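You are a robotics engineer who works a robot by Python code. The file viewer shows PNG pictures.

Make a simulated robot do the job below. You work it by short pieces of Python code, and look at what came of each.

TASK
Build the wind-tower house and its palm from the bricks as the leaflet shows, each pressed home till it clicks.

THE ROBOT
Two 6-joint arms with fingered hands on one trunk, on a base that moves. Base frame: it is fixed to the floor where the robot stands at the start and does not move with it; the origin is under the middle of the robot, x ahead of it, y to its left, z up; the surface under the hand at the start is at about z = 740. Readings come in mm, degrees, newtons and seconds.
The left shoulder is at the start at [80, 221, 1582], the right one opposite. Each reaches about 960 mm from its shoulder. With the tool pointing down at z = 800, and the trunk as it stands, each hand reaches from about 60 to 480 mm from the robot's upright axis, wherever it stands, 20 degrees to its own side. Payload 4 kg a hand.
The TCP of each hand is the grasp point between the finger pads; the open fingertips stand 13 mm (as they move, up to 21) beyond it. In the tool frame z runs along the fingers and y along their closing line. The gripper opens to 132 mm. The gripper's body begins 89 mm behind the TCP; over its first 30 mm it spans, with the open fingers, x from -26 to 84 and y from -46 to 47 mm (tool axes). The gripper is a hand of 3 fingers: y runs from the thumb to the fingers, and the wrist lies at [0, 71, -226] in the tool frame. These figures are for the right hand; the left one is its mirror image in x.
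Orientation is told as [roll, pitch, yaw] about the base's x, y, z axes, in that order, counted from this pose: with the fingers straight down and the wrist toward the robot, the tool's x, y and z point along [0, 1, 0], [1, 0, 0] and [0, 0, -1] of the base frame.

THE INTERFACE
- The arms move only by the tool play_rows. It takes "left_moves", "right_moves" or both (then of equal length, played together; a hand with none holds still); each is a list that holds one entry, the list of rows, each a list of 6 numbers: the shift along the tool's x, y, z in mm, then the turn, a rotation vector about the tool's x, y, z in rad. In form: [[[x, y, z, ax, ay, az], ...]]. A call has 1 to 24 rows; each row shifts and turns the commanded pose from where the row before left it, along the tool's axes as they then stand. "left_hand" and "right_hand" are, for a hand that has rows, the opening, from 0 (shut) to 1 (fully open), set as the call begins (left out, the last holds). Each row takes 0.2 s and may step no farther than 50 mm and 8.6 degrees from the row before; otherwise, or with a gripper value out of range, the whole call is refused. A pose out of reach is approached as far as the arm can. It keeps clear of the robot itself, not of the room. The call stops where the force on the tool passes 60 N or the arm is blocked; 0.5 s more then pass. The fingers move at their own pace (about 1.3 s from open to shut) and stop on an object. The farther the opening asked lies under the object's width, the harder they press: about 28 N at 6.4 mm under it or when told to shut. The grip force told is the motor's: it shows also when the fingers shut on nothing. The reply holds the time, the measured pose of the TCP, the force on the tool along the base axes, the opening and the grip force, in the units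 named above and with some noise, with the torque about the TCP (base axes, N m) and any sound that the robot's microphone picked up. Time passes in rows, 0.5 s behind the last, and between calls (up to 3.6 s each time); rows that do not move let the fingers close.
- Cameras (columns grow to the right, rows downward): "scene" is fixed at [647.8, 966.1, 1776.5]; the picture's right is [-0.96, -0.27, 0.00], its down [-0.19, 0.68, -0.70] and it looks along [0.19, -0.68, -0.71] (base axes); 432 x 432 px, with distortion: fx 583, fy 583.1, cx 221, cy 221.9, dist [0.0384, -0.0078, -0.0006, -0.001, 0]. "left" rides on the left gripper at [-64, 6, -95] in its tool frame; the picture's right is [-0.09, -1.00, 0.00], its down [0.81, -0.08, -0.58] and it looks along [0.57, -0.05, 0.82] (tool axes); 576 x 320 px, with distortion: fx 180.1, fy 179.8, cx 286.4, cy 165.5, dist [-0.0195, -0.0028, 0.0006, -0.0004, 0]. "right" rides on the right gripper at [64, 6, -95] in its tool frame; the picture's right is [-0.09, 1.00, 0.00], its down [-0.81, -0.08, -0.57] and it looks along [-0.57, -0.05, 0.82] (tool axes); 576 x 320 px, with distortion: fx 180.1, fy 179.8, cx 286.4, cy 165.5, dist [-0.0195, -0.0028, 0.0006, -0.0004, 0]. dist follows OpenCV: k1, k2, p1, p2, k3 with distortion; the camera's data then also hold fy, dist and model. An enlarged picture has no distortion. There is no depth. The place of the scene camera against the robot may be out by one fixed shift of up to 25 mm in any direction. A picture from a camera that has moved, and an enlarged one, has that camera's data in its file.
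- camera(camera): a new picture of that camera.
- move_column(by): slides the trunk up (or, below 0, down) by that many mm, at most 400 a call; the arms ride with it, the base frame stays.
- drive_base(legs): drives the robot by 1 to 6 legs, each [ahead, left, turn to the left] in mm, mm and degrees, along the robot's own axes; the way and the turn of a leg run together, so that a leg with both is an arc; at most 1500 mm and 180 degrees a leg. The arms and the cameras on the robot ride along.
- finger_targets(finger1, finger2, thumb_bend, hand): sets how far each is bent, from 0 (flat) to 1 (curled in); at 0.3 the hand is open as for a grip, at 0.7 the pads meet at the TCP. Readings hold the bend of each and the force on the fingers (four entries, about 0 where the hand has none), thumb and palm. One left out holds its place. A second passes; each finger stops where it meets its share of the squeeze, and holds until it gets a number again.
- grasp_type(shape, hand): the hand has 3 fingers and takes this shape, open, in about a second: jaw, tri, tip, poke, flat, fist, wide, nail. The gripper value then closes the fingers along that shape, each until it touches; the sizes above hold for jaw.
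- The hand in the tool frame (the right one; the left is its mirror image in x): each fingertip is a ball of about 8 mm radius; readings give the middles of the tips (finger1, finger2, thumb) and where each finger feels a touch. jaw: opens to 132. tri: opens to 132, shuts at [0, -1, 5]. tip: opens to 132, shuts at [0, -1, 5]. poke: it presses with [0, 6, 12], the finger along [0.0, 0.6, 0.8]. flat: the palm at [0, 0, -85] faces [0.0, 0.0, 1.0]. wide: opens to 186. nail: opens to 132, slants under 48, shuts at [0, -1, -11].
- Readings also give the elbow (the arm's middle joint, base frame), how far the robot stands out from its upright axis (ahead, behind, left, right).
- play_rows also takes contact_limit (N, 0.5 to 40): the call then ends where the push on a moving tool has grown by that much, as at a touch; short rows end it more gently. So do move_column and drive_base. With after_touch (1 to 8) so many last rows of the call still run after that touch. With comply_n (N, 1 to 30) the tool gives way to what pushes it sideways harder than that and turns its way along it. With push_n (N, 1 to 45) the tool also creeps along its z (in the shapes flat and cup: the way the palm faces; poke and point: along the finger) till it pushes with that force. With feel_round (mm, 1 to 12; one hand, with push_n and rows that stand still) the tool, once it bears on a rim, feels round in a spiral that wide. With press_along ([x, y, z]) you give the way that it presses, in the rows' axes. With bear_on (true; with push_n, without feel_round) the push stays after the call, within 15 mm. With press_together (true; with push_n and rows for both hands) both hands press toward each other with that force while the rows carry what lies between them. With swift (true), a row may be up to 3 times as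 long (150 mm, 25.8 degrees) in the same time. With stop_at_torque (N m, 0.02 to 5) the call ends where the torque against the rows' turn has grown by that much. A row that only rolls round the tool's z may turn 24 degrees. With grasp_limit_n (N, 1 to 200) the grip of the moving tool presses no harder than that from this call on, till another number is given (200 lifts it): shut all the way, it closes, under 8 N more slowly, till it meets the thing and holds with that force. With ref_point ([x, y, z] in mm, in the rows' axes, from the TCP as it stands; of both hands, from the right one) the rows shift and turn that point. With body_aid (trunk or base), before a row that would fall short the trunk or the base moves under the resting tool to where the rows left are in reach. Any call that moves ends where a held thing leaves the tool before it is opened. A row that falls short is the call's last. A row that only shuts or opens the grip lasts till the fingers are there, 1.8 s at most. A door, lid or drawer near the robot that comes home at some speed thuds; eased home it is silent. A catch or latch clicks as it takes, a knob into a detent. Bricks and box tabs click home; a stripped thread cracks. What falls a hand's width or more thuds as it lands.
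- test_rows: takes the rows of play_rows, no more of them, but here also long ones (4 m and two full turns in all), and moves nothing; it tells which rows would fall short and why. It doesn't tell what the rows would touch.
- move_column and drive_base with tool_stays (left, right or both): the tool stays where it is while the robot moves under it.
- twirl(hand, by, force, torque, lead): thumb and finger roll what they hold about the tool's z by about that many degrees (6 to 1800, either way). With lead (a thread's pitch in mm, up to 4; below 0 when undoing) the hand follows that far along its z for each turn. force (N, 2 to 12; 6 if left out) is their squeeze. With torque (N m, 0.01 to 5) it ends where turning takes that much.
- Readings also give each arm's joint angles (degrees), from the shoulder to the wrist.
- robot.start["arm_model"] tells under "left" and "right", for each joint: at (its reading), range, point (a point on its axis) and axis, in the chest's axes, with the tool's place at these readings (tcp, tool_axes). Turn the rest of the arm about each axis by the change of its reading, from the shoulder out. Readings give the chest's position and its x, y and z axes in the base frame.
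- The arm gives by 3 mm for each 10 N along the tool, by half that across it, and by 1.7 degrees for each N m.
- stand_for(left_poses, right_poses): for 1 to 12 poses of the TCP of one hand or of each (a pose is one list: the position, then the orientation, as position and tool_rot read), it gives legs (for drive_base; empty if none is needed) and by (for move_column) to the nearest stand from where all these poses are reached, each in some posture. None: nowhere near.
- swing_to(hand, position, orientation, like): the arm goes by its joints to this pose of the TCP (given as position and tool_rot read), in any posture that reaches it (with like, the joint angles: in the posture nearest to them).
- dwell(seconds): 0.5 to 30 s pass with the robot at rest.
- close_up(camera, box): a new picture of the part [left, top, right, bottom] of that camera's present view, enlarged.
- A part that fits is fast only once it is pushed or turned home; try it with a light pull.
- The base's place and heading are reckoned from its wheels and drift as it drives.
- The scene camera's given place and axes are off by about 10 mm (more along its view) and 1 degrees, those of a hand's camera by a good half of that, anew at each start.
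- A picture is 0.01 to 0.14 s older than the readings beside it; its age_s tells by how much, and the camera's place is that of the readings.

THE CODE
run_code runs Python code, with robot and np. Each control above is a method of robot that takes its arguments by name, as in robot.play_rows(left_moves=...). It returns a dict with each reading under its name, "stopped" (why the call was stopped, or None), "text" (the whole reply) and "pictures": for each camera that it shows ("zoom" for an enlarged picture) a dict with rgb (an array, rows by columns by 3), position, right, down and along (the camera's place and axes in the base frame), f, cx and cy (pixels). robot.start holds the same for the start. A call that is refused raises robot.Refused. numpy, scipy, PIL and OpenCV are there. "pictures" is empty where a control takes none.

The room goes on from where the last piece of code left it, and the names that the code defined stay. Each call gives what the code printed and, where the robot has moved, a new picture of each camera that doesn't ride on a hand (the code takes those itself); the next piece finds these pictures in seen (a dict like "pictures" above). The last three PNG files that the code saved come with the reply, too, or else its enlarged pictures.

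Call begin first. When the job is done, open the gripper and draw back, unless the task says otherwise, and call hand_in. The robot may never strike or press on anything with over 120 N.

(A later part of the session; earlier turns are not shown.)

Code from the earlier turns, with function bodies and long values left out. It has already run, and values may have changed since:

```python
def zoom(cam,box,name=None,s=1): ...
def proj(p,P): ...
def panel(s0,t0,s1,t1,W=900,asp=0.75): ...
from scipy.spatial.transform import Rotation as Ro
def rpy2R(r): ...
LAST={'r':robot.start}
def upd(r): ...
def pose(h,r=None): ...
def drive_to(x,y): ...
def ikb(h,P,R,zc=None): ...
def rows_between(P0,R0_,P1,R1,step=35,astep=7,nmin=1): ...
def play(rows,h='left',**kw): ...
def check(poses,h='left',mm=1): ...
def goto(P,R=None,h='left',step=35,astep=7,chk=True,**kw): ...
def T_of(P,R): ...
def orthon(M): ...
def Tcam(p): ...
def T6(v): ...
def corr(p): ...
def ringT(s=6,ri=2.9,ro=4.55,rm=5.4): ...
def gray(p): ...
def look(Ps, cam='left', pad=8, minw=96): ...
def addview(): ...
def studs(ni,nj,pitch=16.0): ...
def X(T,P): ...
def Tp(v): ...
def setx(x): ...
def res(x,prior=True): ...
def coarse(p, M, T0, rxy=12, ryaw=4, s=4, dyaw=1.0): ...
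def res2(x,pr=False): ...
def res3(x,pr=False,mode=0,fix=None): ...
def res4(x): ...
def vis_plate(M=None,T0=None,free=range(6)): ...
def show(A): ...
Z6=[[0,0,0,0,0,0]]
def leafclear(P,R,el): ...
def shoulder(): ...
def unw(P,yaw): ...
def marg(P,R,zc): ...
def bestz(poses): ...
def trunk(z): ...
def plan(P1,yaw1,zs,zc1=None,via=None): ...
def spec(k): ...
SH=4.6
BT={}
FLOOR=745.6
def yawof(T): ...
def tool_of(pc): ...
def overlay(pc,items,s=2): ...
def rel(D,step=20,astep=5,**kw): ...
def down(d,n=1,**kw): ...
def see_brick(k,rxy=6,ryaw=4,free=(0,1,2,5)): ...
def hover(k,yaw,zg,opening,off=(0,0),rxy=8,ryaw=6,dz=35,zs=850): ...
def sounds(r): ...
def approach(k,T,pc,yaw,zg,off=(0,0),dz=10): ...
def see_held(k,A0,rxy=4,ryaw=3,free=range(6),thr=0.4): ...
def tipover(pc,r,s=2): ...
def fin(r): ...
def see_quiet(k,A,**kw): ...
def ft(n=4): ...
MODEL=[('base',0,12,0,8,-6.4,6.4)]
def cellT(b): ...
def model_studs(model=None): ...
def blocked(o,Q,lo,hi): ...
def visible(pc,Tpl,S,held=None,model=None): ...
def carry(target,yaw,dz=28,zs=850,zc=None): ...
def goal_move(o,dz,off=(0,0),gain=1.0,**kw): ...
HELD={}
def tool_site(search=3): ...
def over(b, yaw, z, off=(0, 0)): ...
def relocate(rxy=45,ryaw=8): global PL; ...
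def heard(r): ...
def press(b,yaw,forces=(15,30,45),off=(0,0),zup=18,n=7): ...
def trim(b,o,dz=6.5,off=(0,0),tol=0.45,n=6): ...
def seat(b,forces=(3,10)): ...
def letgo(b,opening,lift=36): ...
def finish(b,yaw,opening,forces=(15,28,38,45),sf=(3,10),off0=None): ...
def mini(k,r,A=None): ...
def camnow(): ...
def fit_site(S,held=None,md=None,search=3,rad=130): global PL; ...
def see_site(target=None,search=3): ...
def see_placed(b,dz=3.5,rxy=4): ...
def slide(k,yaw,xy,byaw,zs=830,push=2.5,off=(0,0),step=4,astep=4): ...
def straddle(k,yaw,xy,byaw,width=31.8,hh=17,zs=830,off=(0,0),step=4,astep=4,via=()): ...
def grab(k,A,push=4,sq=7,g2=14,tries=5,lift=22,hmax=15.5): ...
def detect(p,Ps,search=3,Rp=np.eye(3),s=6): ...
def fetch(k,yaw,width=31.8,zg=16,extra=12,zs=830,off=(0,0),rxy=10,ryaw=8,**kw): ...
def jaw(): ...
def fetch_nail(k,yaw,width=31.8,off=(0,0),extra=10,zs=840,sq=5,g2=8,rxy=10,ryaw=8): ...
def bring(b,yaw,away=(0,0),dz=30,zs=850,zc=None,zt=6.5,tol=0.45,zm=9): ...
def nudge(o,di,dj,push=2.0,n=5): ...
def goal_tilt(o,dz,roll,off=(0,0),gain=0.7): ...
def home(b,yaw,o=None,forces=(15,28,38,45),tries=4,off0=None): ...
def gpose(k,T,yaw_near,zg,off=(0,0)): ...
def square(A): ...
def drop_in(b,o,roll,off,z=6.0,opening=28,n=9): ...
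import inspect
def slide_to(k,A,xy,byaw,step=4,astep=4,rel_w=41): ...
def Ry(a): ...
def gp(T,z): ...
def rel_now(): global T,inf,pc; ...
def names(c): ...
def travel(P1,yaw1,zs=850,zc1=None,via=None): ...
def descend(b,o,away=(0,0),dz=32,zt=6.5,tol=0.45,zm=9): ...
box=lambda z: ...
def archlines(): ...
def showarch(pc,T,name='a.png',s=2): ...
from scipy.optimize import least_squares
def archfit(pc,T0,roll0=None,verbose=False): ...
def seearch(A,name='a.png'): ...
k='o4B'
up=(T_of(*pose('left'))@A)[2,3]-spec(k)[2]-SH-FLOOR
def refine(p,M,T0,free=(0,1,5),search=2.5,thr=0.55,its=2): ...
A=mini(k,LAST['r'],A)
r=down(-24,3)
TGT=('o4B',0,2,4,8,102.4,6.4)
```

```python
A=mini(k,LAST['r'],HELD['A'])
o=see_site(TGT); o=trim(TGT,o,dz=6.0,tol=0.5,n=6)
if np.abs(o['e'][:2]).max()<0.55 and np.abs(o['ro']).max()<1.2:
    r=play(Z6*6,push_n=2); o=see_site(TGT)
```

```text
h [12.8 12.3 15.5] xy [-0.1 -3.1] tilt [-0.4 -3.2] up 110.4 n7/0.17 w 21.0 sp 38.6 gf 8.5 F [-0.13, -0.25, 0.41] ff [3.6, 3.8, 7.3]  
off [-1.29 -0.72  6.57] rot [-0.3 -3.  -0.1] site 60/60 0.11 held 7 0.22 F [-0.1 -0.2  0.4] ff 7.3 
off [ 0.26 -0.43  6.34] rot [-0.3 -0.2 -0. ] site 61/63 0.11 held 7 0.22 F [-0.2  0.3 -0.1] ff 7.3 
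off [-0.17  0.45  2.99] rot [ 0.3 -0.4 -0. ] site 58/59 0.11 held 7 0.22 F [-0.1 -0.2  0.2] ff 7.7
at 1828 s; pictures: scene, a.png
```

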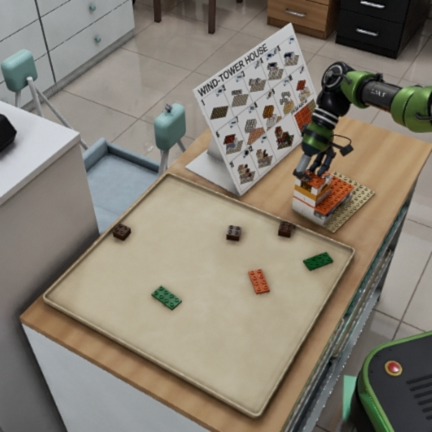

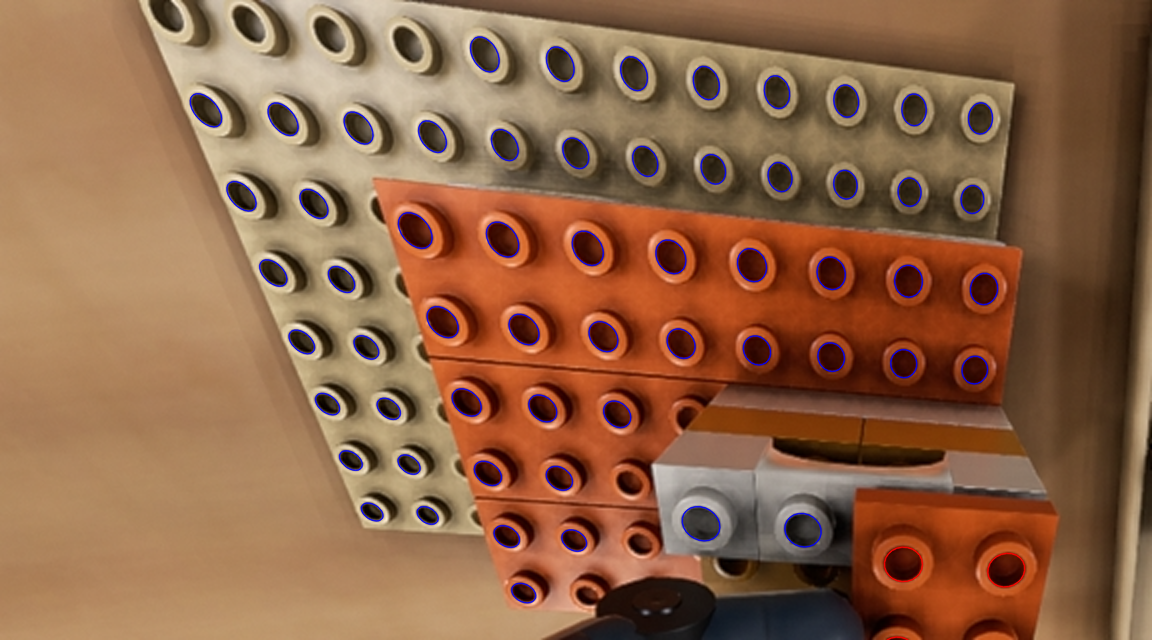

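```python
o=letgo(TGT,34)
if np.abs(o['e'][:2]).max()<0.9 and o['e'][2]<4.3:
    MODEL.append(TGT); o,ok=home(TGT,-117,o,forces=(12,20,28,36)); print(ok)
```

```text
open F [0.6, -0.7, -0.2] 
o4B lies off [-0.01  0.29  2.97] rot [0.31 1.09 0.03] site 66/66 0.11 brick 8 0.09
 press at [-1.5  0. ]
  push 12 z 11.2 F [0.7, -1.4, 9.8]  
  push 20 z 9.5 F [-1.7, 0.7, 21.2]  ['heard: click']
o4B lies off [-0.14  0.19  0.03] rot [-0.15 -0.02 -0.01] site 69/69 0.10 brick 8 0.08
True
at 1851 s; pictures: scene, a.png
```

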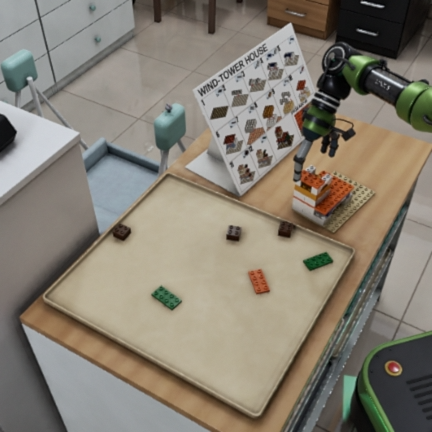

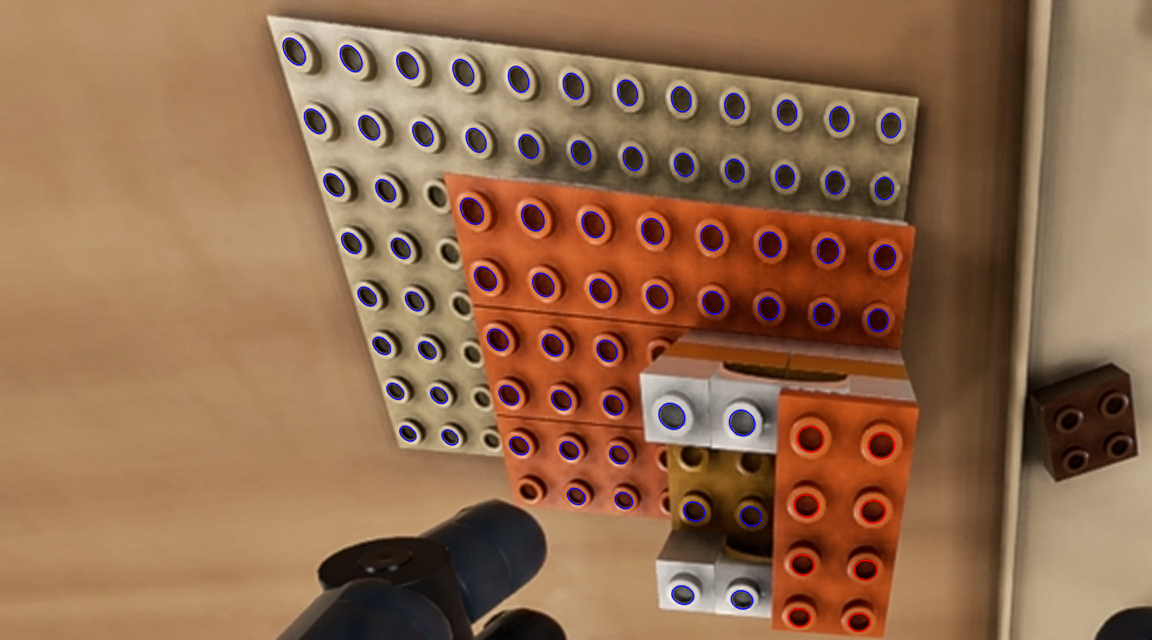

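```python
def fetch_nail2(k,yaw,width=31.8,off=(0,0),zs=900,rxy=12,ryaw=8,g2=8):
    if LAST['r']['left_shape']!='nail': upd(robot.grasp_type(shape='nail',hand='left'))
    play(Z6*6,hand=(width+10)/132)
    T,pc,inf=hover(k,yaw,1,(width+10)/132,off=off,zs=zs,dz=42,rxy=rxy,ryaw=ryaw); assert inf['n']>=0.8*spec(k)[0]*spec(k)[1] and inf['rms']<0.9; BT[k]=T
    A=approach(k,T,pc,yaw,1,off=off)
    r=play(Z6*8,push_n=4); A=mini(k,r,A)
    for w in (width+4.7,width+0.2):
        r=play(Z6*4,push_n=4,hand=w/132); r=play(Z6*6,push_n=4); A=mini(k,r,A)
    r=play(Z6*6,push_n=4,hand=0,grasp_limit_n=5); A=mini(k,r,A)
    r=play([[0,0,-6,0,0,0]]*2+Z6*2); A=mini(k,r,A)
    up=(T_of(*pose('left'))@A)[2,3]-spec(k)[2]-SH-FLOOR
    if r['stopped'] or up<4: print('NOT HELD'); return A,False
    r=play(Z6*4,hand=0,grasp_limit_n=g2); A=mini(k,r,A)
    r=upd(robot.dwell(seconds=2)); A=mini(k,r,A)
    HELD.clear(); HELD.update(k=k,A=A); return A,True
for yw in (-150,30):
    P=np.array([793,141,748.]); print(yw,np.round(bestz([(P,rpy2R([0,0,yw])),(P+[0,0,55],rpy2R([0,0,yw]))]),0))
BT['o4A']=Tp([793,141,756.6,-60.5])
A,ok=fetch_nail2('o4A',-150,zs=900); print(ok,A[:3,3].round(1))
```

```text
-150 [1525.   24.]
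30 [1540.    7.]
trunk 1525.0 margin 24
brick [ 0.2 -0.3  0.1] -60.3 n 8 rms 0.04 sc 0.67
to go [-0.1  0.2 10. ] [ 0.2  0.1 -0.4] n 8 rms 0.2
brick in tool [ 0.2 -0.6 -9.7] F [-1.2, -0.1, -0.2]
h [ 9.1  8.2 10.2] xy [0.7 0.5] tilt [-0.2  0.1] up -0.0 n8/0.16 w 41.8 sp 59.8 gf 0.0 F [0.51, 0.16, 2.78] ff [0.0, 0.0, 5.5]  
h [9.4 9.7 9.6] xy [1.  0.7] tilt [-0.2  0.3] up -0.0 n8/0.18 w 36.9 sp 55.5 gf 0.1 F [-1.01, -0.51, 4.3] ff [0.0, 0.0, 2.6]  
h [10.   8.8 11.8] xy [1.6 0.2] tilt [-0.2  0.2] up -0.2 n8/0.19 w 32.4 sp 50.8 gf 0.0 F [-0.8, -0.71, 4.6] ff [0.0, 0.1, 4.3]  
h [ 9.7 10.3 11.7] xy [ 1.7 -1.6] tilt [-0.6  0.2] up -0.4 n8/0.24 w 26.1 sp 42.3 gf 5.0 F [0.32, 0.1, 3.34] ff [2.1, 2.0, 4.8]  
h [16.1 13.2 15.7] xy [ 1.3 -2.3] tilt [-4.5  0.4] up 3.8 n7/0.19 w 22.1 sp 38.3 gf 4.6 F [0.13, -0.09, -0.16] ff [0.0, 2.3, 2.3]  
h [16.1 13.4 16.5] xy [ 1.3 -2.1] tilt [-5.8  0.8] up 3.5 n7/0.22 w 21.3 sp 37.0 gf 8.1 F [-0.47, 0.15, -0.06] ff [1.6, 3.9, 5.5]  
h [16.3 13.8 16.5] xy [ 1.3 -2.1] tilt [-5.3  1.2] up 3.4 n7/0.20 w 21.0 sp 37.2 gf 7.7 F [-0.14, -0.1, -0.13] ff [1.5, 4.4, 5.7]  
True [ 1.3 -2.1 -7.3]
at 1878 s; pictures: scene, a.png
```

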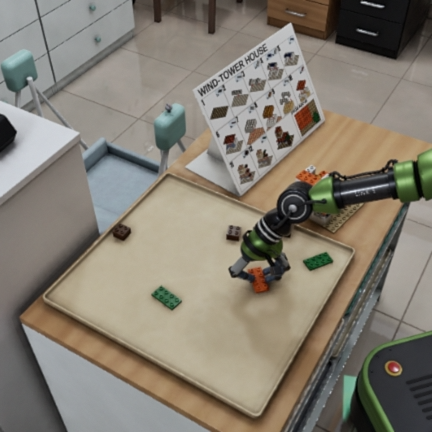

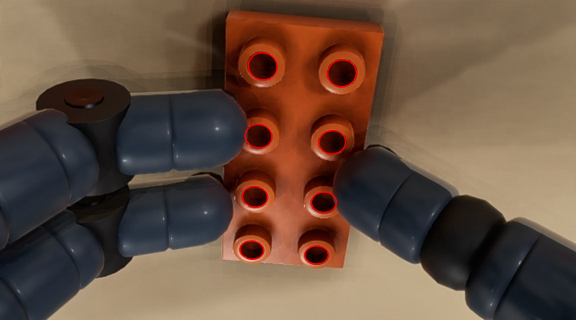

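```python
k='o4A'
r=down(3,2); r=play(Z6*3); A=mini(k,r,A)
r=play([[0,0,-1.5,0,0,0]]*3+Z6*2,hand=42/132); HELD.clear(); fin(r); BT[k]=T_of(*pose('left'))@A
r=play([[0,0,-7,0,0,0]]*3+Z6); Tb=BT[k]; BT[k]=Tp([Tb[0,3],Tb[1,3],756.6,yawof(Tb)])
T,pc,inf=see_brick(k,8,8); print(T[:3,3].round(1),yawof(T),inf['n'],inf['rms']); BT[k]=T
A=approach(k,T,pc,-150,1)
r=play(Z6*8,push_n=4); A=mini(k,r,A)
```

```text
h [15.5 13.5 16.7] xy [ 1.3 -2.6] tilt [-5.  -0.2] up 0.1 n7/0.20 w 21.0 sp 37.7 gf 8.0 F [-0.16, 0.14, -0.08] ff [1.2, 5.4, 6.5]  
w 41.8 gf 0.0 z 754.5 F [0.15, -0.23, 0.19] tips [[-12.1, 28.8, -11.3], [12.4, 28.8, -9.6], [-0.1, -30.4, -12.0]] ff [0.0, 0.1, 0.0, 0.1, 0.0, 0.0]  
[795.4 140.7 757. ] -60.011246967446695 8 0.11969676037939614
to go [-0.5 -0.1 10.9] [-0.3 -0.4 -0. ] n 8 rms 0.2
brick in tool [-0.1  1.1 -9.8] F [-0.4, 0.7, 0.6]
h [9.  8.5 9.9] xy [-0.2  1.1] tilt [-0.2 -0.3] up -0.7 n8/0.17 w 41.7 sp 57.8 gf 0.1 F [-0.26, -0.17, 2.53] ff [0.1, 0.4, 4.8]
at 1885 s; pictures: scene, a.png
```

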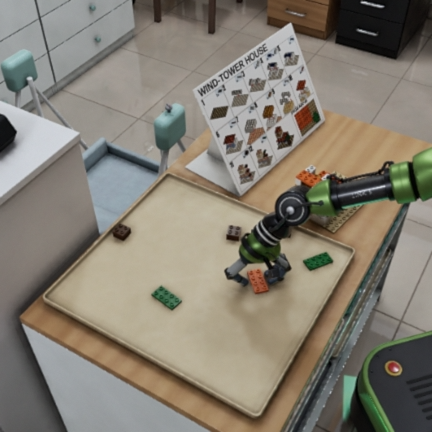

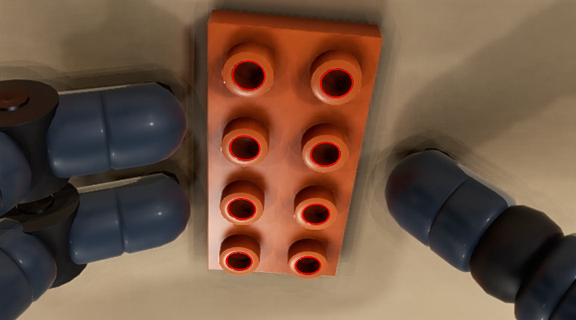

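```python
r=play([[0,0,-8,0,0,0]]*4+Z6); jaw()
T,pc,inf=hover(k,-60,16,72/132,zs=800,off=(0,0)); BT[k]=T
A=approach(k,T,pc,-60,16)
r=play(Z6*8,push_n=5); A=mini(k,r,A)
r=play(Z6*8,push_n=5,hand=0,grasp_limit_n=5); A=mini(k,r,A); print(r.get('left_touch'))
r=play([[0,0,-11,0,0,0]]+Z6*2); A=mini(k,r,A); print(r.get('left_touch'))
```

```text
trunk 1555.0 margin 21
brick [ 0.2 -0.3  0.5] -60.0 n 8 rms 0.07 sc 0.74
to go [-0.4  0.5 10.6] [-0.1  0.1 -0.1] n 8 rms 0.2
brick in tool [ 0.8 -0.8  4.6] F [0.4, -0.5, 0.0]
h [8.9 9.2 9.4] xy [-0.3 -1.2] tilt [-0.1  0.2] up -0.2 n7/0.12 w 71.7 sp 89.5 gf 0.1 F [-0.76, -0.14, 3.86] ff [0.5, 4.4, 0.0]  
h [10.   9.4 10.1] xy [-0.1  1.4] tilt [-0.3 -0. ] up -1.7 n8/0.47 w 57.8 sp 74.5 gf 5.3 F [0.35, -0.48, 4.9] ff [2.4, 4.4, 4.8]  
[[-11.7, 34.7, 8.6], [11.2, 36.3, 11.1], [-0.1, -30.0, 7.7]]
h [18.7 17.8 20.7] xy [ 0.8 -0. ] tilt [-0.8 -0.4] up -2.1 n7/0.63 w 37.4 sp 56.3 gf 0.0 F [0.26, 0.27, 1.1] ff [0.3, 1.8, 0.9] stopped in row 3 (left hand): the held thing left the tool; the commanded pose is now the measured one ['stopped in row 3 (left hand): the held thing left the tool; the commanded pose is now the measured one']
[[-9.8, 28.0, 12.7], [10.4, 28.4, 12.5], [-2.0, -27.9, 14.0]]
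at 1904 s; pictures: scene, a.png
```

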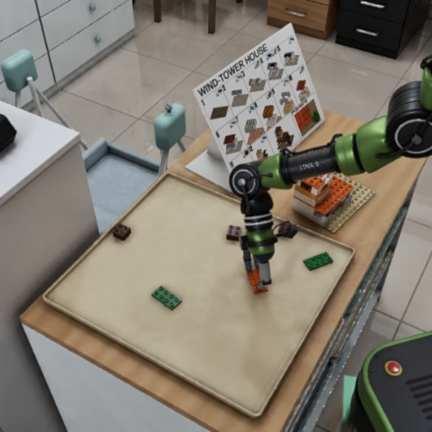

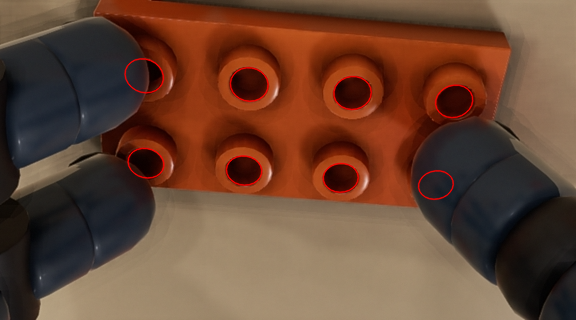

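```python
r=play([[0,0,-8,0,0,0]]*4+Z6)
T,pc,inf=see_brick(k,8,8) if False else (BT[k],None,None)
def nailgrip(k,yaw,tilt=1.5,xo=0.0,push=4,g2=8,zs=800,width=31.8,rxy=8):
    if LAST['r']['left_shape']!='nail': upd(robot.grasp_type(shape='nail',hand='left'))
    play(Z6*6,hand=(width+10)/132)
    T,pc,inf=hover(k,yaw,1,(width+10)/132,zs=zs,dz=42,rxy=rxy,ryaw=8); assert inf['n']>=0.8*spec(k)[0]*spec(k)[1] and inf['rms']<0.9; BT[k]=T
    A=approach(k,T,pc,yaw,2.5)
    r=play([[A[0,3]-xo,0,0,np.radians(tilt),0,0]]+Z6); A=np.linalg.inv(T_of([A[0,3]-xo,0,0],Ro.from_euler('x',tilt,degrees=True).as_matrix()))@A
    r=play(Z6*9,push_n=push); A=mini(k,r,A)
    for w in (width+4.7,width+0.2):
        r=play(Z6*4,push_n=push,hand=w/132); r=play(Z6*6,push_n=push); A=mini(k,r,A)
    r=play(Z6*6,push_n=push,hand=0,grasp_limit_n=5); A=mini(k,r,A)
    r=play([[0,0,-8,0,0,0]]*2+Z6*2); A=mini(k,r,A)
    up=(T_of(*pose('left'))@A)[2,3]-spec(k)[2]-SH-FLOOR
    if r['stopped'] or up<6: print('NOT HELD'); return A,False
    r=play(Z6*4,hand=0,grasp_limit_n=g2); A=mini(k,r,A)
    r=upd(robot.dwell(seconds=2)); A=mini(k,r,A)
    HELD.clear(); HELD.update(k=k,A=A); return A,True
A,ok=nailgrip(k,-150,xo=-0.8); print(ok)
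```

```text
trunk 1525.0 margin 24
brick [ 3.4 -1.   1. ] -61.1 n 8 rms 0.07 sc 0.64
to go [ 0.6  0.  11.3] [ 0.1  0.  -0.1] n 8 rms 0.19
brick in tool [ -0.8  -0.5 -10.1] F [-0.6, 0.8, 0.4]
h [ 8.2  8.3 10.1] xy [-0.7 -0.4] tilt [ 0.4 -1.3] up 0.1 n8/0.14 w 42.6 sp 59.2 gf 0.1 F [-0.83, -0.23, 2.61] ff [1.8, 2.2, 0.0]  
h [ 8.3  8.2 10.4] xy [-0.8  0.5] tilt [ 0.4 -1.4] up 0.3 n8/0.16 w 37.0 sp 54.6 gf 0.1 F [-0.01, 0.41, 4.51] ff [2.3, 0.9, 0.6]  
h [ 7.2  7.7 11. ] xy [-0.2 -1.4] tilt [ 0.2 -1.4] up -0.2 n8/0.19 w 30.4 sp 47.0 gf 0.2 F [-0.41, -0.45, 3.81] ff [1.7, 1.3, 1.6]  
h [ 7.6  7.7 10.9] xy [-0.2 -1.5] tilt [ 0.2 -1.6] up -0.3 n8/0.19 w 28.1 sp 44.0 gf 5.0 F [-0.7, -0.16, 3.71] ff [2.1, 1.6, 4.0]  
h [19.1 18.6 21.2] xy [-0.7 -2.8] tilt [-1.2 -3.8] up -0.0 n5/0.48 w 14.8 sp 30.8 gf 0.0 F [-2.12, 0.42, 1.43] ff [0.0, 0.0, 0.0] stopped in row 4 (left hand): the held thing left the tool; the commanded pose is now the measured one ['stopped in row 4 (left hand): the held thing left the tool; the commanded pose is now the measured one']
NOT HELD
False
at 1929 s; pictures: scene, a.png
```

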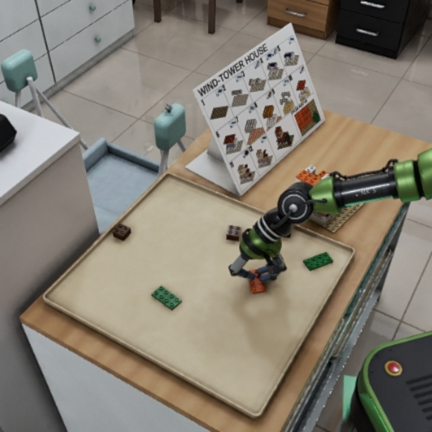

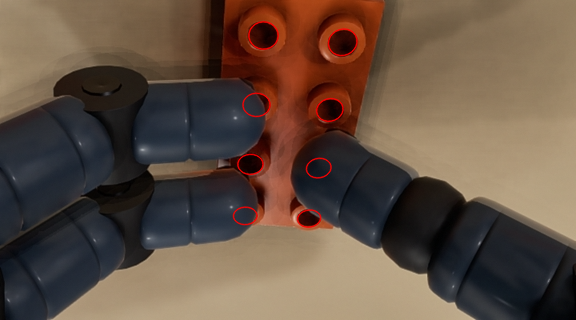

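```python
r=play([[0,0,-8,0,0,0]]*4+Z6)
A,ok=nailgrip(k,-150,tilt=-1.5,xo=-0.5); print(ok)
```

```text
trunk 1525.0 margin 23
brick [3.3 1.4 1.5] -62.6 n 8 rms 0.06 sc 0.64
to go [-0.7 -1.2 10.8] [-0.2  0.2  0.4] n 8 rms 0.19
brick in tool [ 0.5  1.3 -8.3] F [-1.2, -0.3, -0.7]
h [11.9 10.5 10.1] xy [-0.6  1.2] tilt [0.3 1.9] up -0.9 n8/0.17 w 41.4 sp 58.0 gf 0.1 F [0.19, 0.05, 2.84] ff [0.1, 0.1, 3.7]  
h [11.  10.6  8.9] xy [-0.3  0.2] tilt [0.3 1.9] up -0.4 n8/0.18 w 36.0 sp 53.5 gf 0.1 F [-1.13, -1.25, 4.99] ff [0.0, 0.0, 4.7]  
h [11.2 10.7 10.3] xy [-0.5  0.4] tilt [0.3 1.9] up -0.1 n8/0.19 w 32.6 sp 51.7 gf 0.0 F [-1.87, -0.91, 5.81] ff [0.0, 0.1, 4.2]  
h [11.4 12.3 12.9] xy [-0.2 -1.7] tilt [-0.  2.] up -0.5 n8/0.34 w 25.3 sp 41.0 gf 5.0 F [0.03, -0.18, 3.63] ff [1.8, 2.0, 4.0]  
h [21.1 21.6 20.3] xy [-0.8  3.5] tilt [-0.4  3. ] up -0.7 n4/0.17 w 10.3 sp 27.9 gf 0.0 F [-0.57, -0.48, 0.2] ff [0.1, 0.1, 0.1] stopped in row 4 (left hand): the held thing left the tool; the commanded pose is now the measured one ['stopped in row 4 (left hand): the held thing left the tool; the commanded pose is now the measured one']
NOT HELD
False
at 1948 s; pictures: scene, a.png
```

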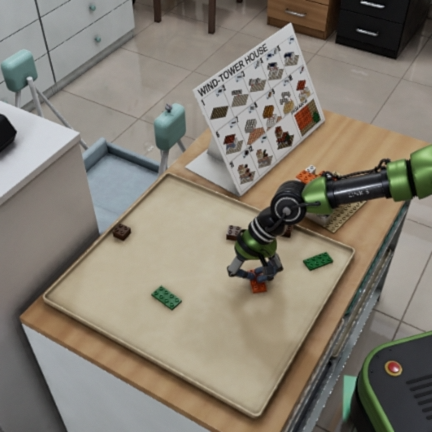

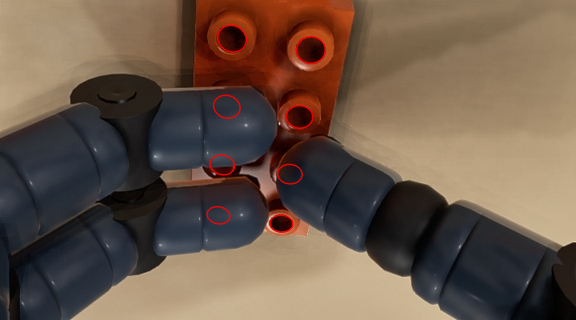

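```python
r=play([[0,0,-8,0,0,0]]*4+Z6)
def nailgrip(k,yaw,tilt=0,xo=0.0,push=4,g2=8,zs=800,width=31.8,rxy=8,sq=5):
    if LAST['r']['left_shape']!='nail': upd(robot.grasp_type(shape='nail',hand='left'))
    play(Z6*6,hand=(width+10)/132)
    G_=gpose(k,BT[k],yaw,1); ob=BT[k][:3,:3].T@(-xo*G_[:3,0]); off=(ob[0],ob[1])
    T,pc,inf=hover(k,yaw,1,(width+10)/132,off=off,zs=zs,dz=42,rxy=rxy,ryaw=8); assert inf['n']>=0.8*spec(k)[0]*spec(k)[1] and inf['rms']<0.9; BT[k]=T
    A=approach(k,T,pc,yaw,2.5,off=off)
    r=play([[A[0,3]-xo,0,0,np.radians(tilt),0,0]]+Z6); A=np.linalg.inv(T_of([A[0,3]-xo,0,0],Ro.from_euler('x',tilt,degrees=True).as_matrix()))@A
    r=play(Z6*9,push_n=push); A=mini(k,r,A)
    for w in (width+4.7,width+0.2):
        r=play(Z6*4,push_n=push,hand=w/132); r=play(Z6*6,push_n=push); A=mini(k,r,A)
    r=play(Z6*6,push_n=push,hand=0,grasp_limit_n=sq); A=mini(k,r,A); print(r.get('left_touch'))
    r=play([[0,0,-8,0,0,0]]*2+Z6*2); A=mini(k,r,A)
    up=(T_of(*pose('left'))@A)[2,3]-spec(k)[2]-SH-FLOOR
    if r['stopped'] or up<6: print('NOT HELD'); return A,False
    r=play(Z6*4,hand=0,grasp_limit_n=g2); A=mini(k,r,A)
    r=upd(robot.dwell(seconds=2)); A=mini(k,r,A); print(r.get('left_touch'))
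    HELD.clear(); HELD.update(k=k,A=A); return A,True
A,ok=nailgrip(k,-150,tilt=0.5,xo=-8.3); print(ok)
```

```text
trunk 1525.0 margin 23
brick [-2.4 -2.6  0.3] -65.0 n 8 rms 0.06 sc 0.67
to go [0.4 0.6 9.3] [ 0.   0.1 -0. ] n 8 rms 0.16
brick in tool [-8.4 -0.  -8. ] F [-0.7, -0.4, -0.7]
h [ 8.9  9.4 10.4] xy [-8.4  0.6] tilt [ 0.3 -0.3] up -0.1 n8/0.19 w 41.4 sp 57.8 gf 0.0 F [0.18, 0.11, 2.01] ff [0.1, 0.0, 4.2]  
h [ 8.8  9.5 10.7] xy [-8.1  0.5] tilt [ 0.1 -0.4] up -0.8 n8/0.16 w 37.0 sp 54.0 gf 0.0 F [-1.2, -0.91, 4.2] ff [0.0, 0.1, 4.1]  
h [ 8.9  9.2 10. ] xy [-7.8 -1.1] tilt [ 0.1 -0.4] up -0.2 n8/0.17 w 31.4 sp 48.5 gf 0.0 F [-1.37, -1.11, 5.01] ff [0.0, 0.1, 4.7]  
h [ 9.3  9.6 10.2] xy [-8.2 -1.6] tilt [ 0.3 -0.3] up -0.9 n8/0.24 w 25.6 sp 41.7 gf 5.2 F [-0.03, 0.12, 3.37] ff [2.3, 2.4, 4.7]  
[[-11.8, 15.6, -8.8], [11.3, 14.8, -7.7], [0.0, -17.1, -8.2]]
h [22.6 21.7 23. ] xy [-7.9 -2.4] tilt [-0.2 -0.2] up -0.3 n4/0.15 w 11.4 sp 27.0 gf 0.0 F [-0.78, -0.5, -0.67] ff [0.1, 0.0, 0.0] stopped in row 4 (left hand): the held thing left the tool; the commanded pose is now the measured one ['stopped in row 4 (left hand): the held thing left the tool; the commanded pose is now the measured one']
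NOT HELD
False
at 1968 s; pictures: scene, a.png
```

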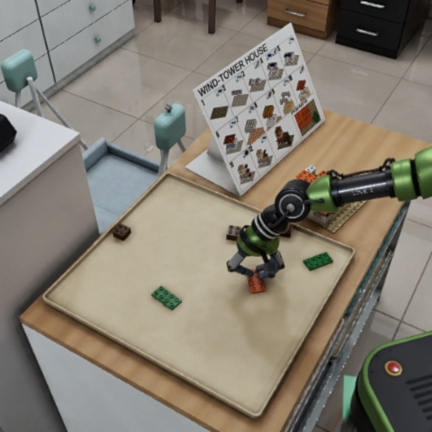

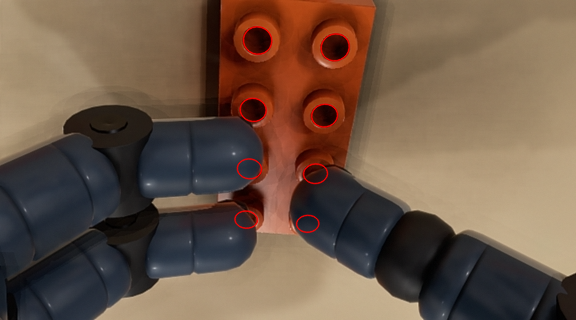

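```python
r=play([[0,0,-8,0,0,0]]*4+Z6)
def naildown(k,yaw,tilt=0,xo=0.0,push=3,zs=800,width=31.8,rxy=8,sq=3):
    if LAST['r']['left_shape']!='nail': upd(robot.grasp_type(shape='nail',hand='left'))
    play(Z6*6,hand=(width+10)/132)
    G_=gpose(k,BT[k],yaw,1); ob=BT[k][:3,:3].T@(-xo*G_[:3,0]); off=(ob[0],ob[1])
    T,pc,inf=hover(k,yaw,1,(width+10)/132,off=off,zs=zs,dz=42,rxy=rxy,ryaw=8); assert inf['n']>=0.8*spec(k)[0]*spec(k)[1] and inf['rms']<0.9; BT[k]=T
    A=approach(k,T,pc,yaw,2.5,off=off)
    r=play([[A[0,3]-xo,0,0,np.radians(tilt),0,0]]+Z6); A=np.linalg.inv(T_of([A[0,3]-xo,0,0],Ro.from_euler('x',tilt,degrees=True).as_matrix()))@A
    r=play(Z6*9,push_n=push); A=mini(k,r,A)
    r=play(Z6*5,push_n=push,hand=(width+1)/132); r=play(Z6*5,push_n=push); A=mini(k,r,A)
    r=play(Z6*8,push_n=push,hand=0,grasp_limit_n=sq); A=mini(k,r,A)
    return A
A=naildown(k,-150,tilt=0.7,xo=0,sq=2.5)
for i in range(6):
    r=play([[0,0,-0.4,0,0,0]]*3); A=mini(k,r,A); print('     ',r.get('left_touch'))
    if r['stopped']: break
```

```text
trunk 1510.0 margin 22
brick [3.1 1.5 0. ] -64.8 n 8 rms 0.09 sc 0.66
to go [0.4 0.  9.8] [ 0.  -0.1 -0.1] n 8 rms 0.21
brick in tool [-0.2 -0.1 -8.3] F [-0.6, 1.0, -0.3]
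h [ 8.2  8.5 10.1] xy [ 0.4 -0. ] tilt [ 0.1 -0.4] up -0.3 n8/0.16 w 41.7 sp 58.9 gf 0.1 F [-0.14, 0.21, 1.56] ff [0.1, 0.1, 3.4]  
h [10.3  9.6  9.3] xy [0.4 0.2] tilt [ 0.1 -0.4] up -1.4 n8/0.19 w 32.8 sp 50.5 gf 0.0 F [-1.08, -0.62, 4.09] ff [0.0, 0.0, 3.3]  
h [ 9.2  8.8 10.2] xy [ 0.8 -1.3] tilt [-0.1 -0.3] up -0.3 n8/0.25 w 27.2 sp 43.4 gf 2.6 F [0.41, -0.05, 2.59] ff [1.4, 1.5, 3.5]  
h [ 9.6  9.2 10.6] xy [ 0.5 -1.3] tilt [-0.1 -0.2] up -0.4 n8/0.24 w 27.2 sp 43.4 gf 2.9 F [1.0, 0.5, 2.4] ff [1.3, 1.3, 2.4]  
      [[-11.7, 14.5, -7.5], [11.3, 15.4, -7.4], [0.0, -17.1, -7.3]]
h [10.9 10.9 12.3] xy [ 0.5 -1.4] tilt [-0.2 -0.3] up -0.8 n8/0.27 w 26.3 sp 42.3 gf 2.7 F [1.1, 0.4, 1.0] ff [0.3, 0.3, 0.7]  
      [[-12.5, 14.7, -6.5], [12.1, 14.8, -6.0], [-0.4, -16.8, -6.4]]
h [12.2 12.2 14.8] xy [ 0.7 -1.7] tilt [-0.4 -0.2] up -1.2 n8/0.34 w 24.9 sp 41.3 gf 2.6 F [0.0, 0.8, 0.2] ff [0.2, 0.3, 0.3]  
      [None, [10.6, 13.6, -4.0], [-0.1, -17.1, -4.8]]
h [12.7 12.5 15.5] xy [ 0.6 -2.6] tilt [-0.5 -1.4] up -1.6 n8/0.33 w 22.4 sp 39.2 gf 2.9 F [0.2, 0.2, 1.4] ff [0.6, 0.5, 1.7]  
      [[-12.2, 13.8, -4.1], [11.0, 14.0, -3.4], [0.1, -17.9, -4.4]]
h [12.7 12.6 15.6] xy [ 0.6 -2.8] tilt [-0.5 -2. ] up -0.0 n8/0.35 w 22.0 sp 38.5 gf 2.9 F [0.1, 0.4, -0.3] ff [0.3, 0.6, 1.1]  
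      [[-12.5, 13.2, -3.0], [12.4, 13.7, -3.6], [0.9, -17.7, -3.1]]
h [12.6 12.5 15.7] xy [ 0.6 -3. ] tilt [-0.6 -2.2] up 2.3 n8/0.35 w 21.9 sp 37.9 gf 2.4 F [-0.1, -0.8, -0.4] ff [0.4, 0.7, 1.1]  
      [[-13.5, 12.3, -3.2], [11.1, 12.8, -2.9], [1.0, -18.4, -2.0]]
at 1991 s; pictures: scene, a.png
```

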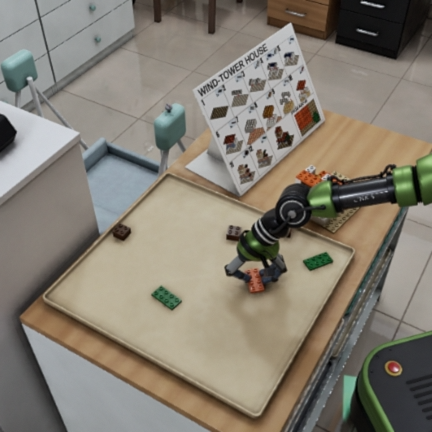

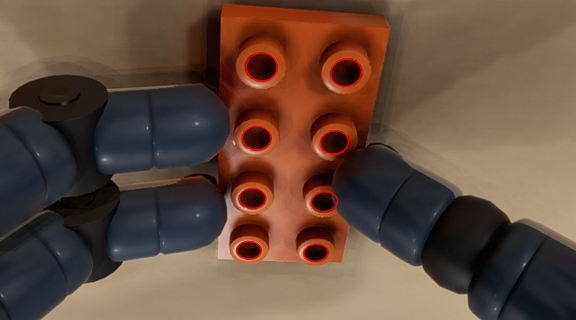

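```python
r=play([[0,0,-1,0,0,0]]*4+Z6); A=mini(k,r,A)
r=play(Z6*4,hand=0,grasp_limit_n=5); A=mini(k,r,A)
r=upd(robot.dwell(seconds=5)); A=mini(k,r,A)
r=play([[0,6,0,0,0,0],[0,-6,0,0,0,0],[6,0,0,0,0,0],[-6,0,0,0,0,0]]+Z6*2); A=mini(k,r,A)
```

```text
h [12.6 12.5 15.7] xy [ 0.6 -3. ] tilt [-0.6 -2.2] up 4.8 n8/0.35 w 21.9 sp 37.9 gf 3.1 F [-0.1, -0.5, -0.4] ff [0.5, 0.6, 1.0]  
h [12.8 12.7 16.2] xy [ 0.6 -2.8] tilt [-0.8 -1.3] up 4.9 n8/0.34 w 22.1 sp 39.0 gf 5.4 F [-0.15, 0.09, 0.01] ff [2.1, 1.6, 3.7]  
h [12.8 12.7 16.2] xy [ 0.6 -2.8] tilt [-0.8 -1.3] up 4.9 n8/0.34 w 22.1 sp 39.0 gf 5.4 F [-0.1, -0.04, -0.15] ff [2.1, 1.6, 3.7]  
h [12.8 12.7 16.2] xy [ 0.6 -2.8] tilt [-0.8 -1.3] up 4.7 n8/0.34 w 22.1 sp 39.0 gf 4.4 F [0.15, -0.1, -0.08] ff [2.1, 1.6, 3.8]
at 1999 s; pictures: scene, a.png
```

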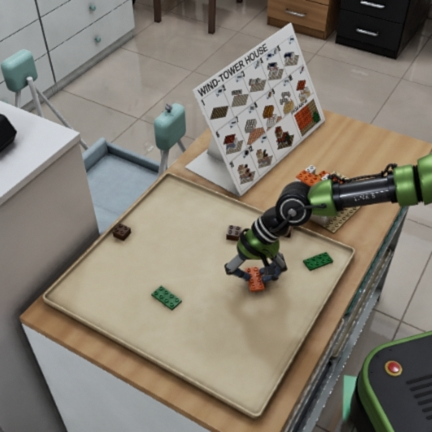

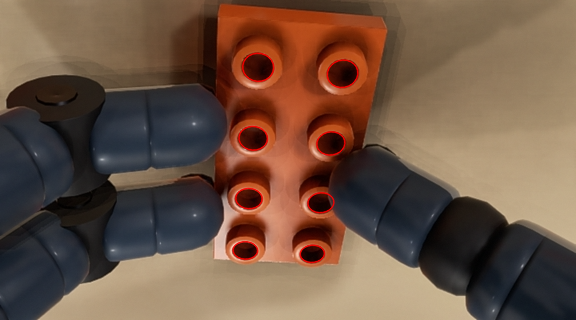

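```python
HELD.clear(); HELD.update(k=k,A=A); r=down(-24,4)
TGT=('o4A',2,4,4,8,102.4,6.4)
o=bring(TGT,-117,away=(1,0),dz=26,zs=895,zt=8.5,tol=0.5)
```

```text
off [-0.35 -0.98 27.47] rot [ 0.1 -1.5  0.6] site 71/71 0.10 held 7 0.27 F [-0.5 -0.4  0. ] ff 3.9 
off [ 1.75 -1.36 19.59] rot [-0.1  0.1  0.1] site 71/71 0.10 held 7 0.27 F [-0.1  0.9  0.2] ff 4.0 
off [ 1.58  1.33 11.74] rot [0.  0.1 0.1] site 69/69 0.11 held 7 0.26 F [-0.1  0.  -0.2] ff 4.0 
off [ 0.53 -0.84  8.14] rot [ 0.   0.1 -0.4] site 72/72 0.12 held 7 0.24 F [-0.  -0.4 -0.4] ff 4.0 
off [0.02 0.27 8.26] rot [ 1.8 -1.8  0.1] site 70/70 0.12 held 6 0.16 F [0.2 0.  0. ] ff 3.6 
off [-0.22  0.16  8.65] rot [ 1.1 -0.9  0. ] site 69/69 0.10 held 7 0.23 F [-0.1  0.   0.2] ff 3.6 
off [-0.37  0.2   8.6 ] rot [ 0.1 -0.3  0.1] site 72/72 0.10 held 7 0.25 F [-0.1  0.3  0.2] ff 3.6 
off [ 0.82 -0.33  9.01] rot [-1.1  1.8 -0. ] site 72/72 0.11 held 7 0.25 F [-0.2 -0.2 -0. ] ff 3.8 
off [0.25 0.56 8.32] rot [-0.6  0.4 -0.1] site 72/72 0.12 held 7 0.24 F [-0.1 -0.4 -0. ] ff 3.8 
off [0.18 0.44 8.36] rot [-0.3  0.  -0.1] site 72/72 0.10 held 7 0.23 F [ 0.  -0.1  0.4] ff 3.8 
at 2016 s; pictures: scene, a.png
```

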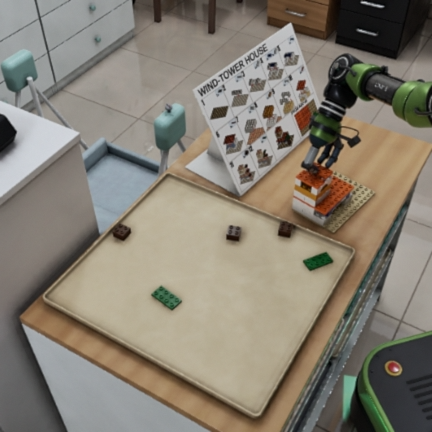

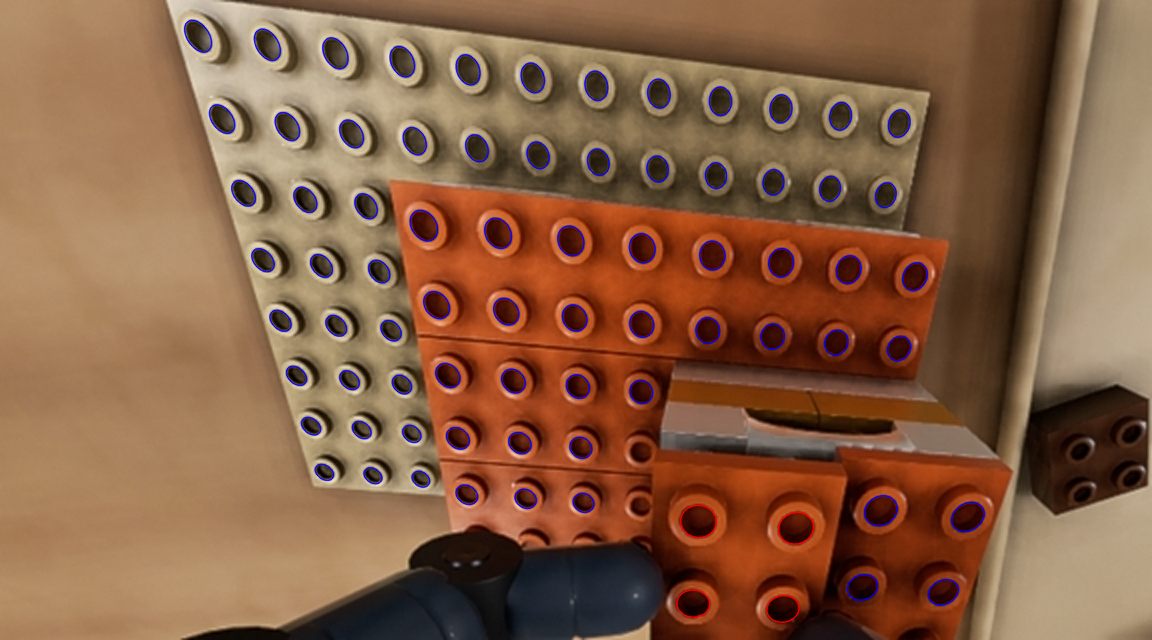

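```python
o,ok=drop_in(TGT,o,roll=(0,2.5),off=(0.7,0.2),z=5.8,opening=28); print(ok)
```

```text
off [0.18 0.06 6.39] rot [ 0.1  1.8 -0.1] site 71/72 0.10 held 7 0.23 F [-0.  -0.3 -0.4] ff 3.8 
off [1.07 0.27 5.83] rot [ 0.1  2.6 -0.1] site 71/71 0.11 held 7 0.24 F [ 0.1 -0.4  0.1] ff 3.8 
off [1.06 0.21 5.76] rot [ 0.1  2.6 -0.1] site 71/71 0.12 held 7 0.24 F [ 0.2 -0.3 -0.2] ff 3.8 
off [1.03 0.2  5.76] rot [ 0.1  2.6 -0.1] site 71/72 0.12 held 7 0.24 F [-0.   0.4  0.3] ff 3.7 
w 28.0 gf 0.0 z 858.0 F [0.01, -0.11, -0.09] tips [[-12.0, 21.3, -11.3], [11.8, 22.3, -10.1], [-0.1, -23.1, -12.4]] ff [0.1, 0.0, 0.0, 0.1, 0.1, 0.1]  
o4A lies off [-0.13  0.17  3.6 ] rot [0.02 0.24 0.03] site 80/80 0.09 brick 8 0.08
True
at 2024 s; pictures: scene, a.png
```

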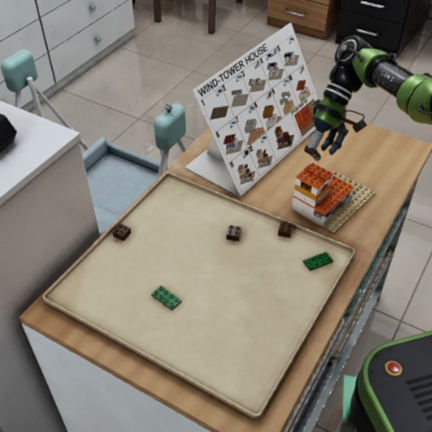

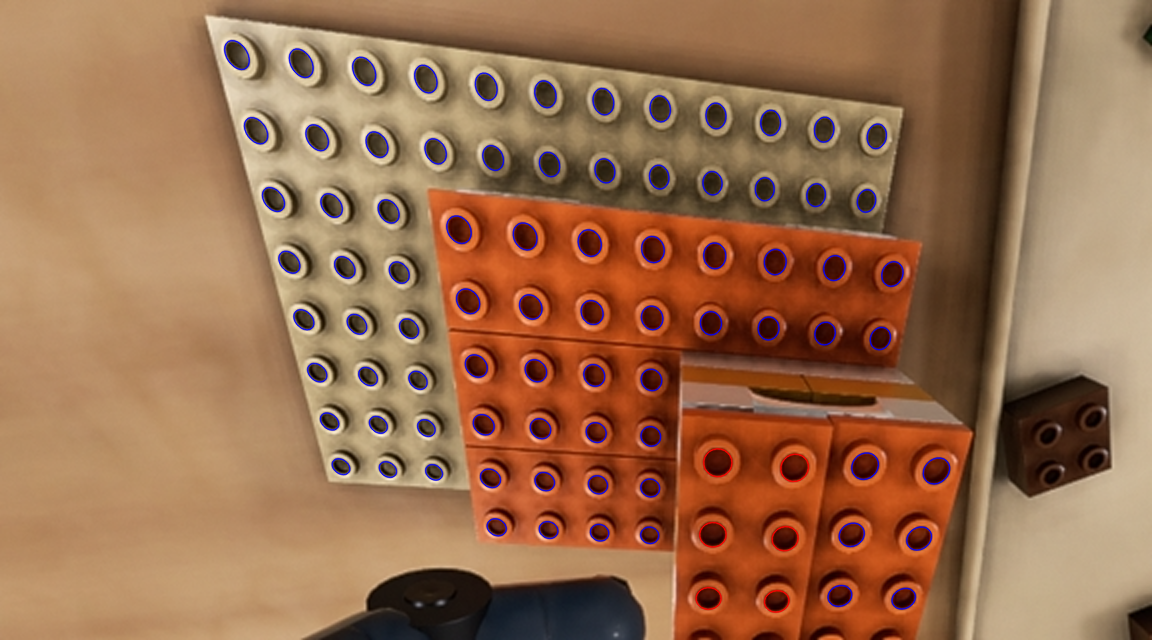

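```python
MODEL.append(TGT); o,ok=home(TGT,-117,o,forces=(12,20,28,36)); print(ok)
```

```text
press at [-1.5  0. ]
  push 12 z 9.6 F [-1.0, 1.0, 11.0]  ['heard: click']
o4A lies off [-0.12  0.14 -0.03] rot [-0.18  0.07  0.05] site 78/78 0.08 brick 8 0.09
True
at 2038 s; pictures: scene, a.png
```

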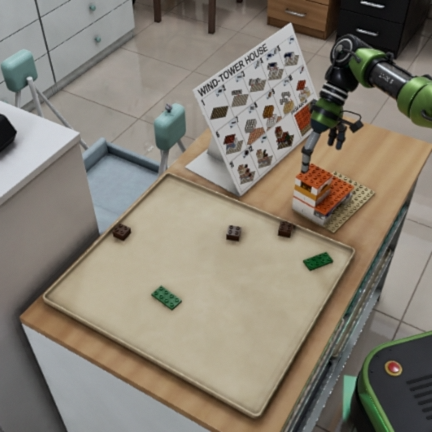

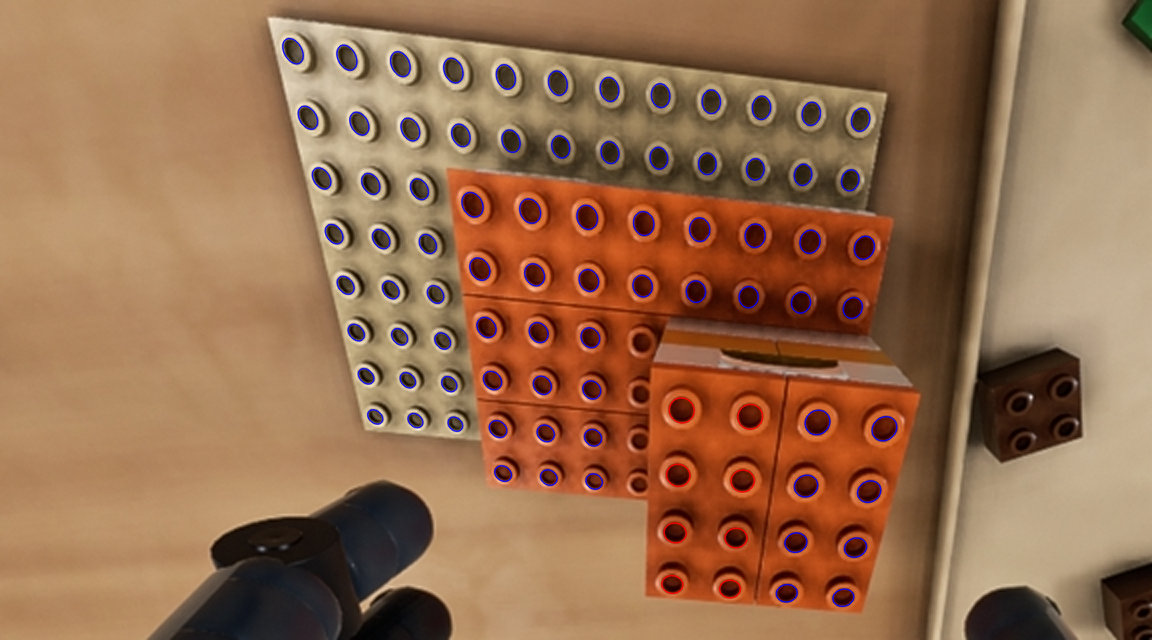

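```python
r=play([[0,0,-8,0,0,0]]*1)
k='brB'; BT[k]=Tp([883,12,769.4,1.5])
T,pc,inf=hover(k,-88,16,44/132,zs=905,rxy=12,ryaw=10)
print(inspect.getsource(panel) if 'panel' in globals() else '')
p=zoom('scene',[280,92,332,144],'b.png',2); p=zoom('scene',[222,115,294,187],'c.png',2)
```

```text
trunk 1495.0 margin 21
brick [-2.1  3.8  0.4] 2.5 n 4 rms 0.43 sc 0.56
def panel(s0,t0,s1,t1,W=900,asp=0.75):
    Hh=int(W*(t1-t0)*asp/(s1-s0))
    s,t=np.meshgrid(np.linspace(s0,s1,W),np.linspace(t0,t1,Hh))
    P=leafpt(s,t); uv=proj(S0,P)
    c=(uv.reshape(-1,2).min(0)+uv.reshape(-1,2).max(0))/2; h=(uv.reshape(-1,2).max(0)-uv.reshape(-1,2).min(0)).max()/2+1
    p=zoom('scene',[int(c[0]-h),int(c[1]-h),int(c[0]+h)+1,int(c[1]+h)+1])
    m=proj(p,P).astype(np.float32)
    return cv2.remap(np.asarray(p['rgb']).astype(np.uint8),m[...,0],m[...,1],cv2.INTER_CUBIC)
at 2047 s; pictures: scene, a.png, b.png, c.png
```

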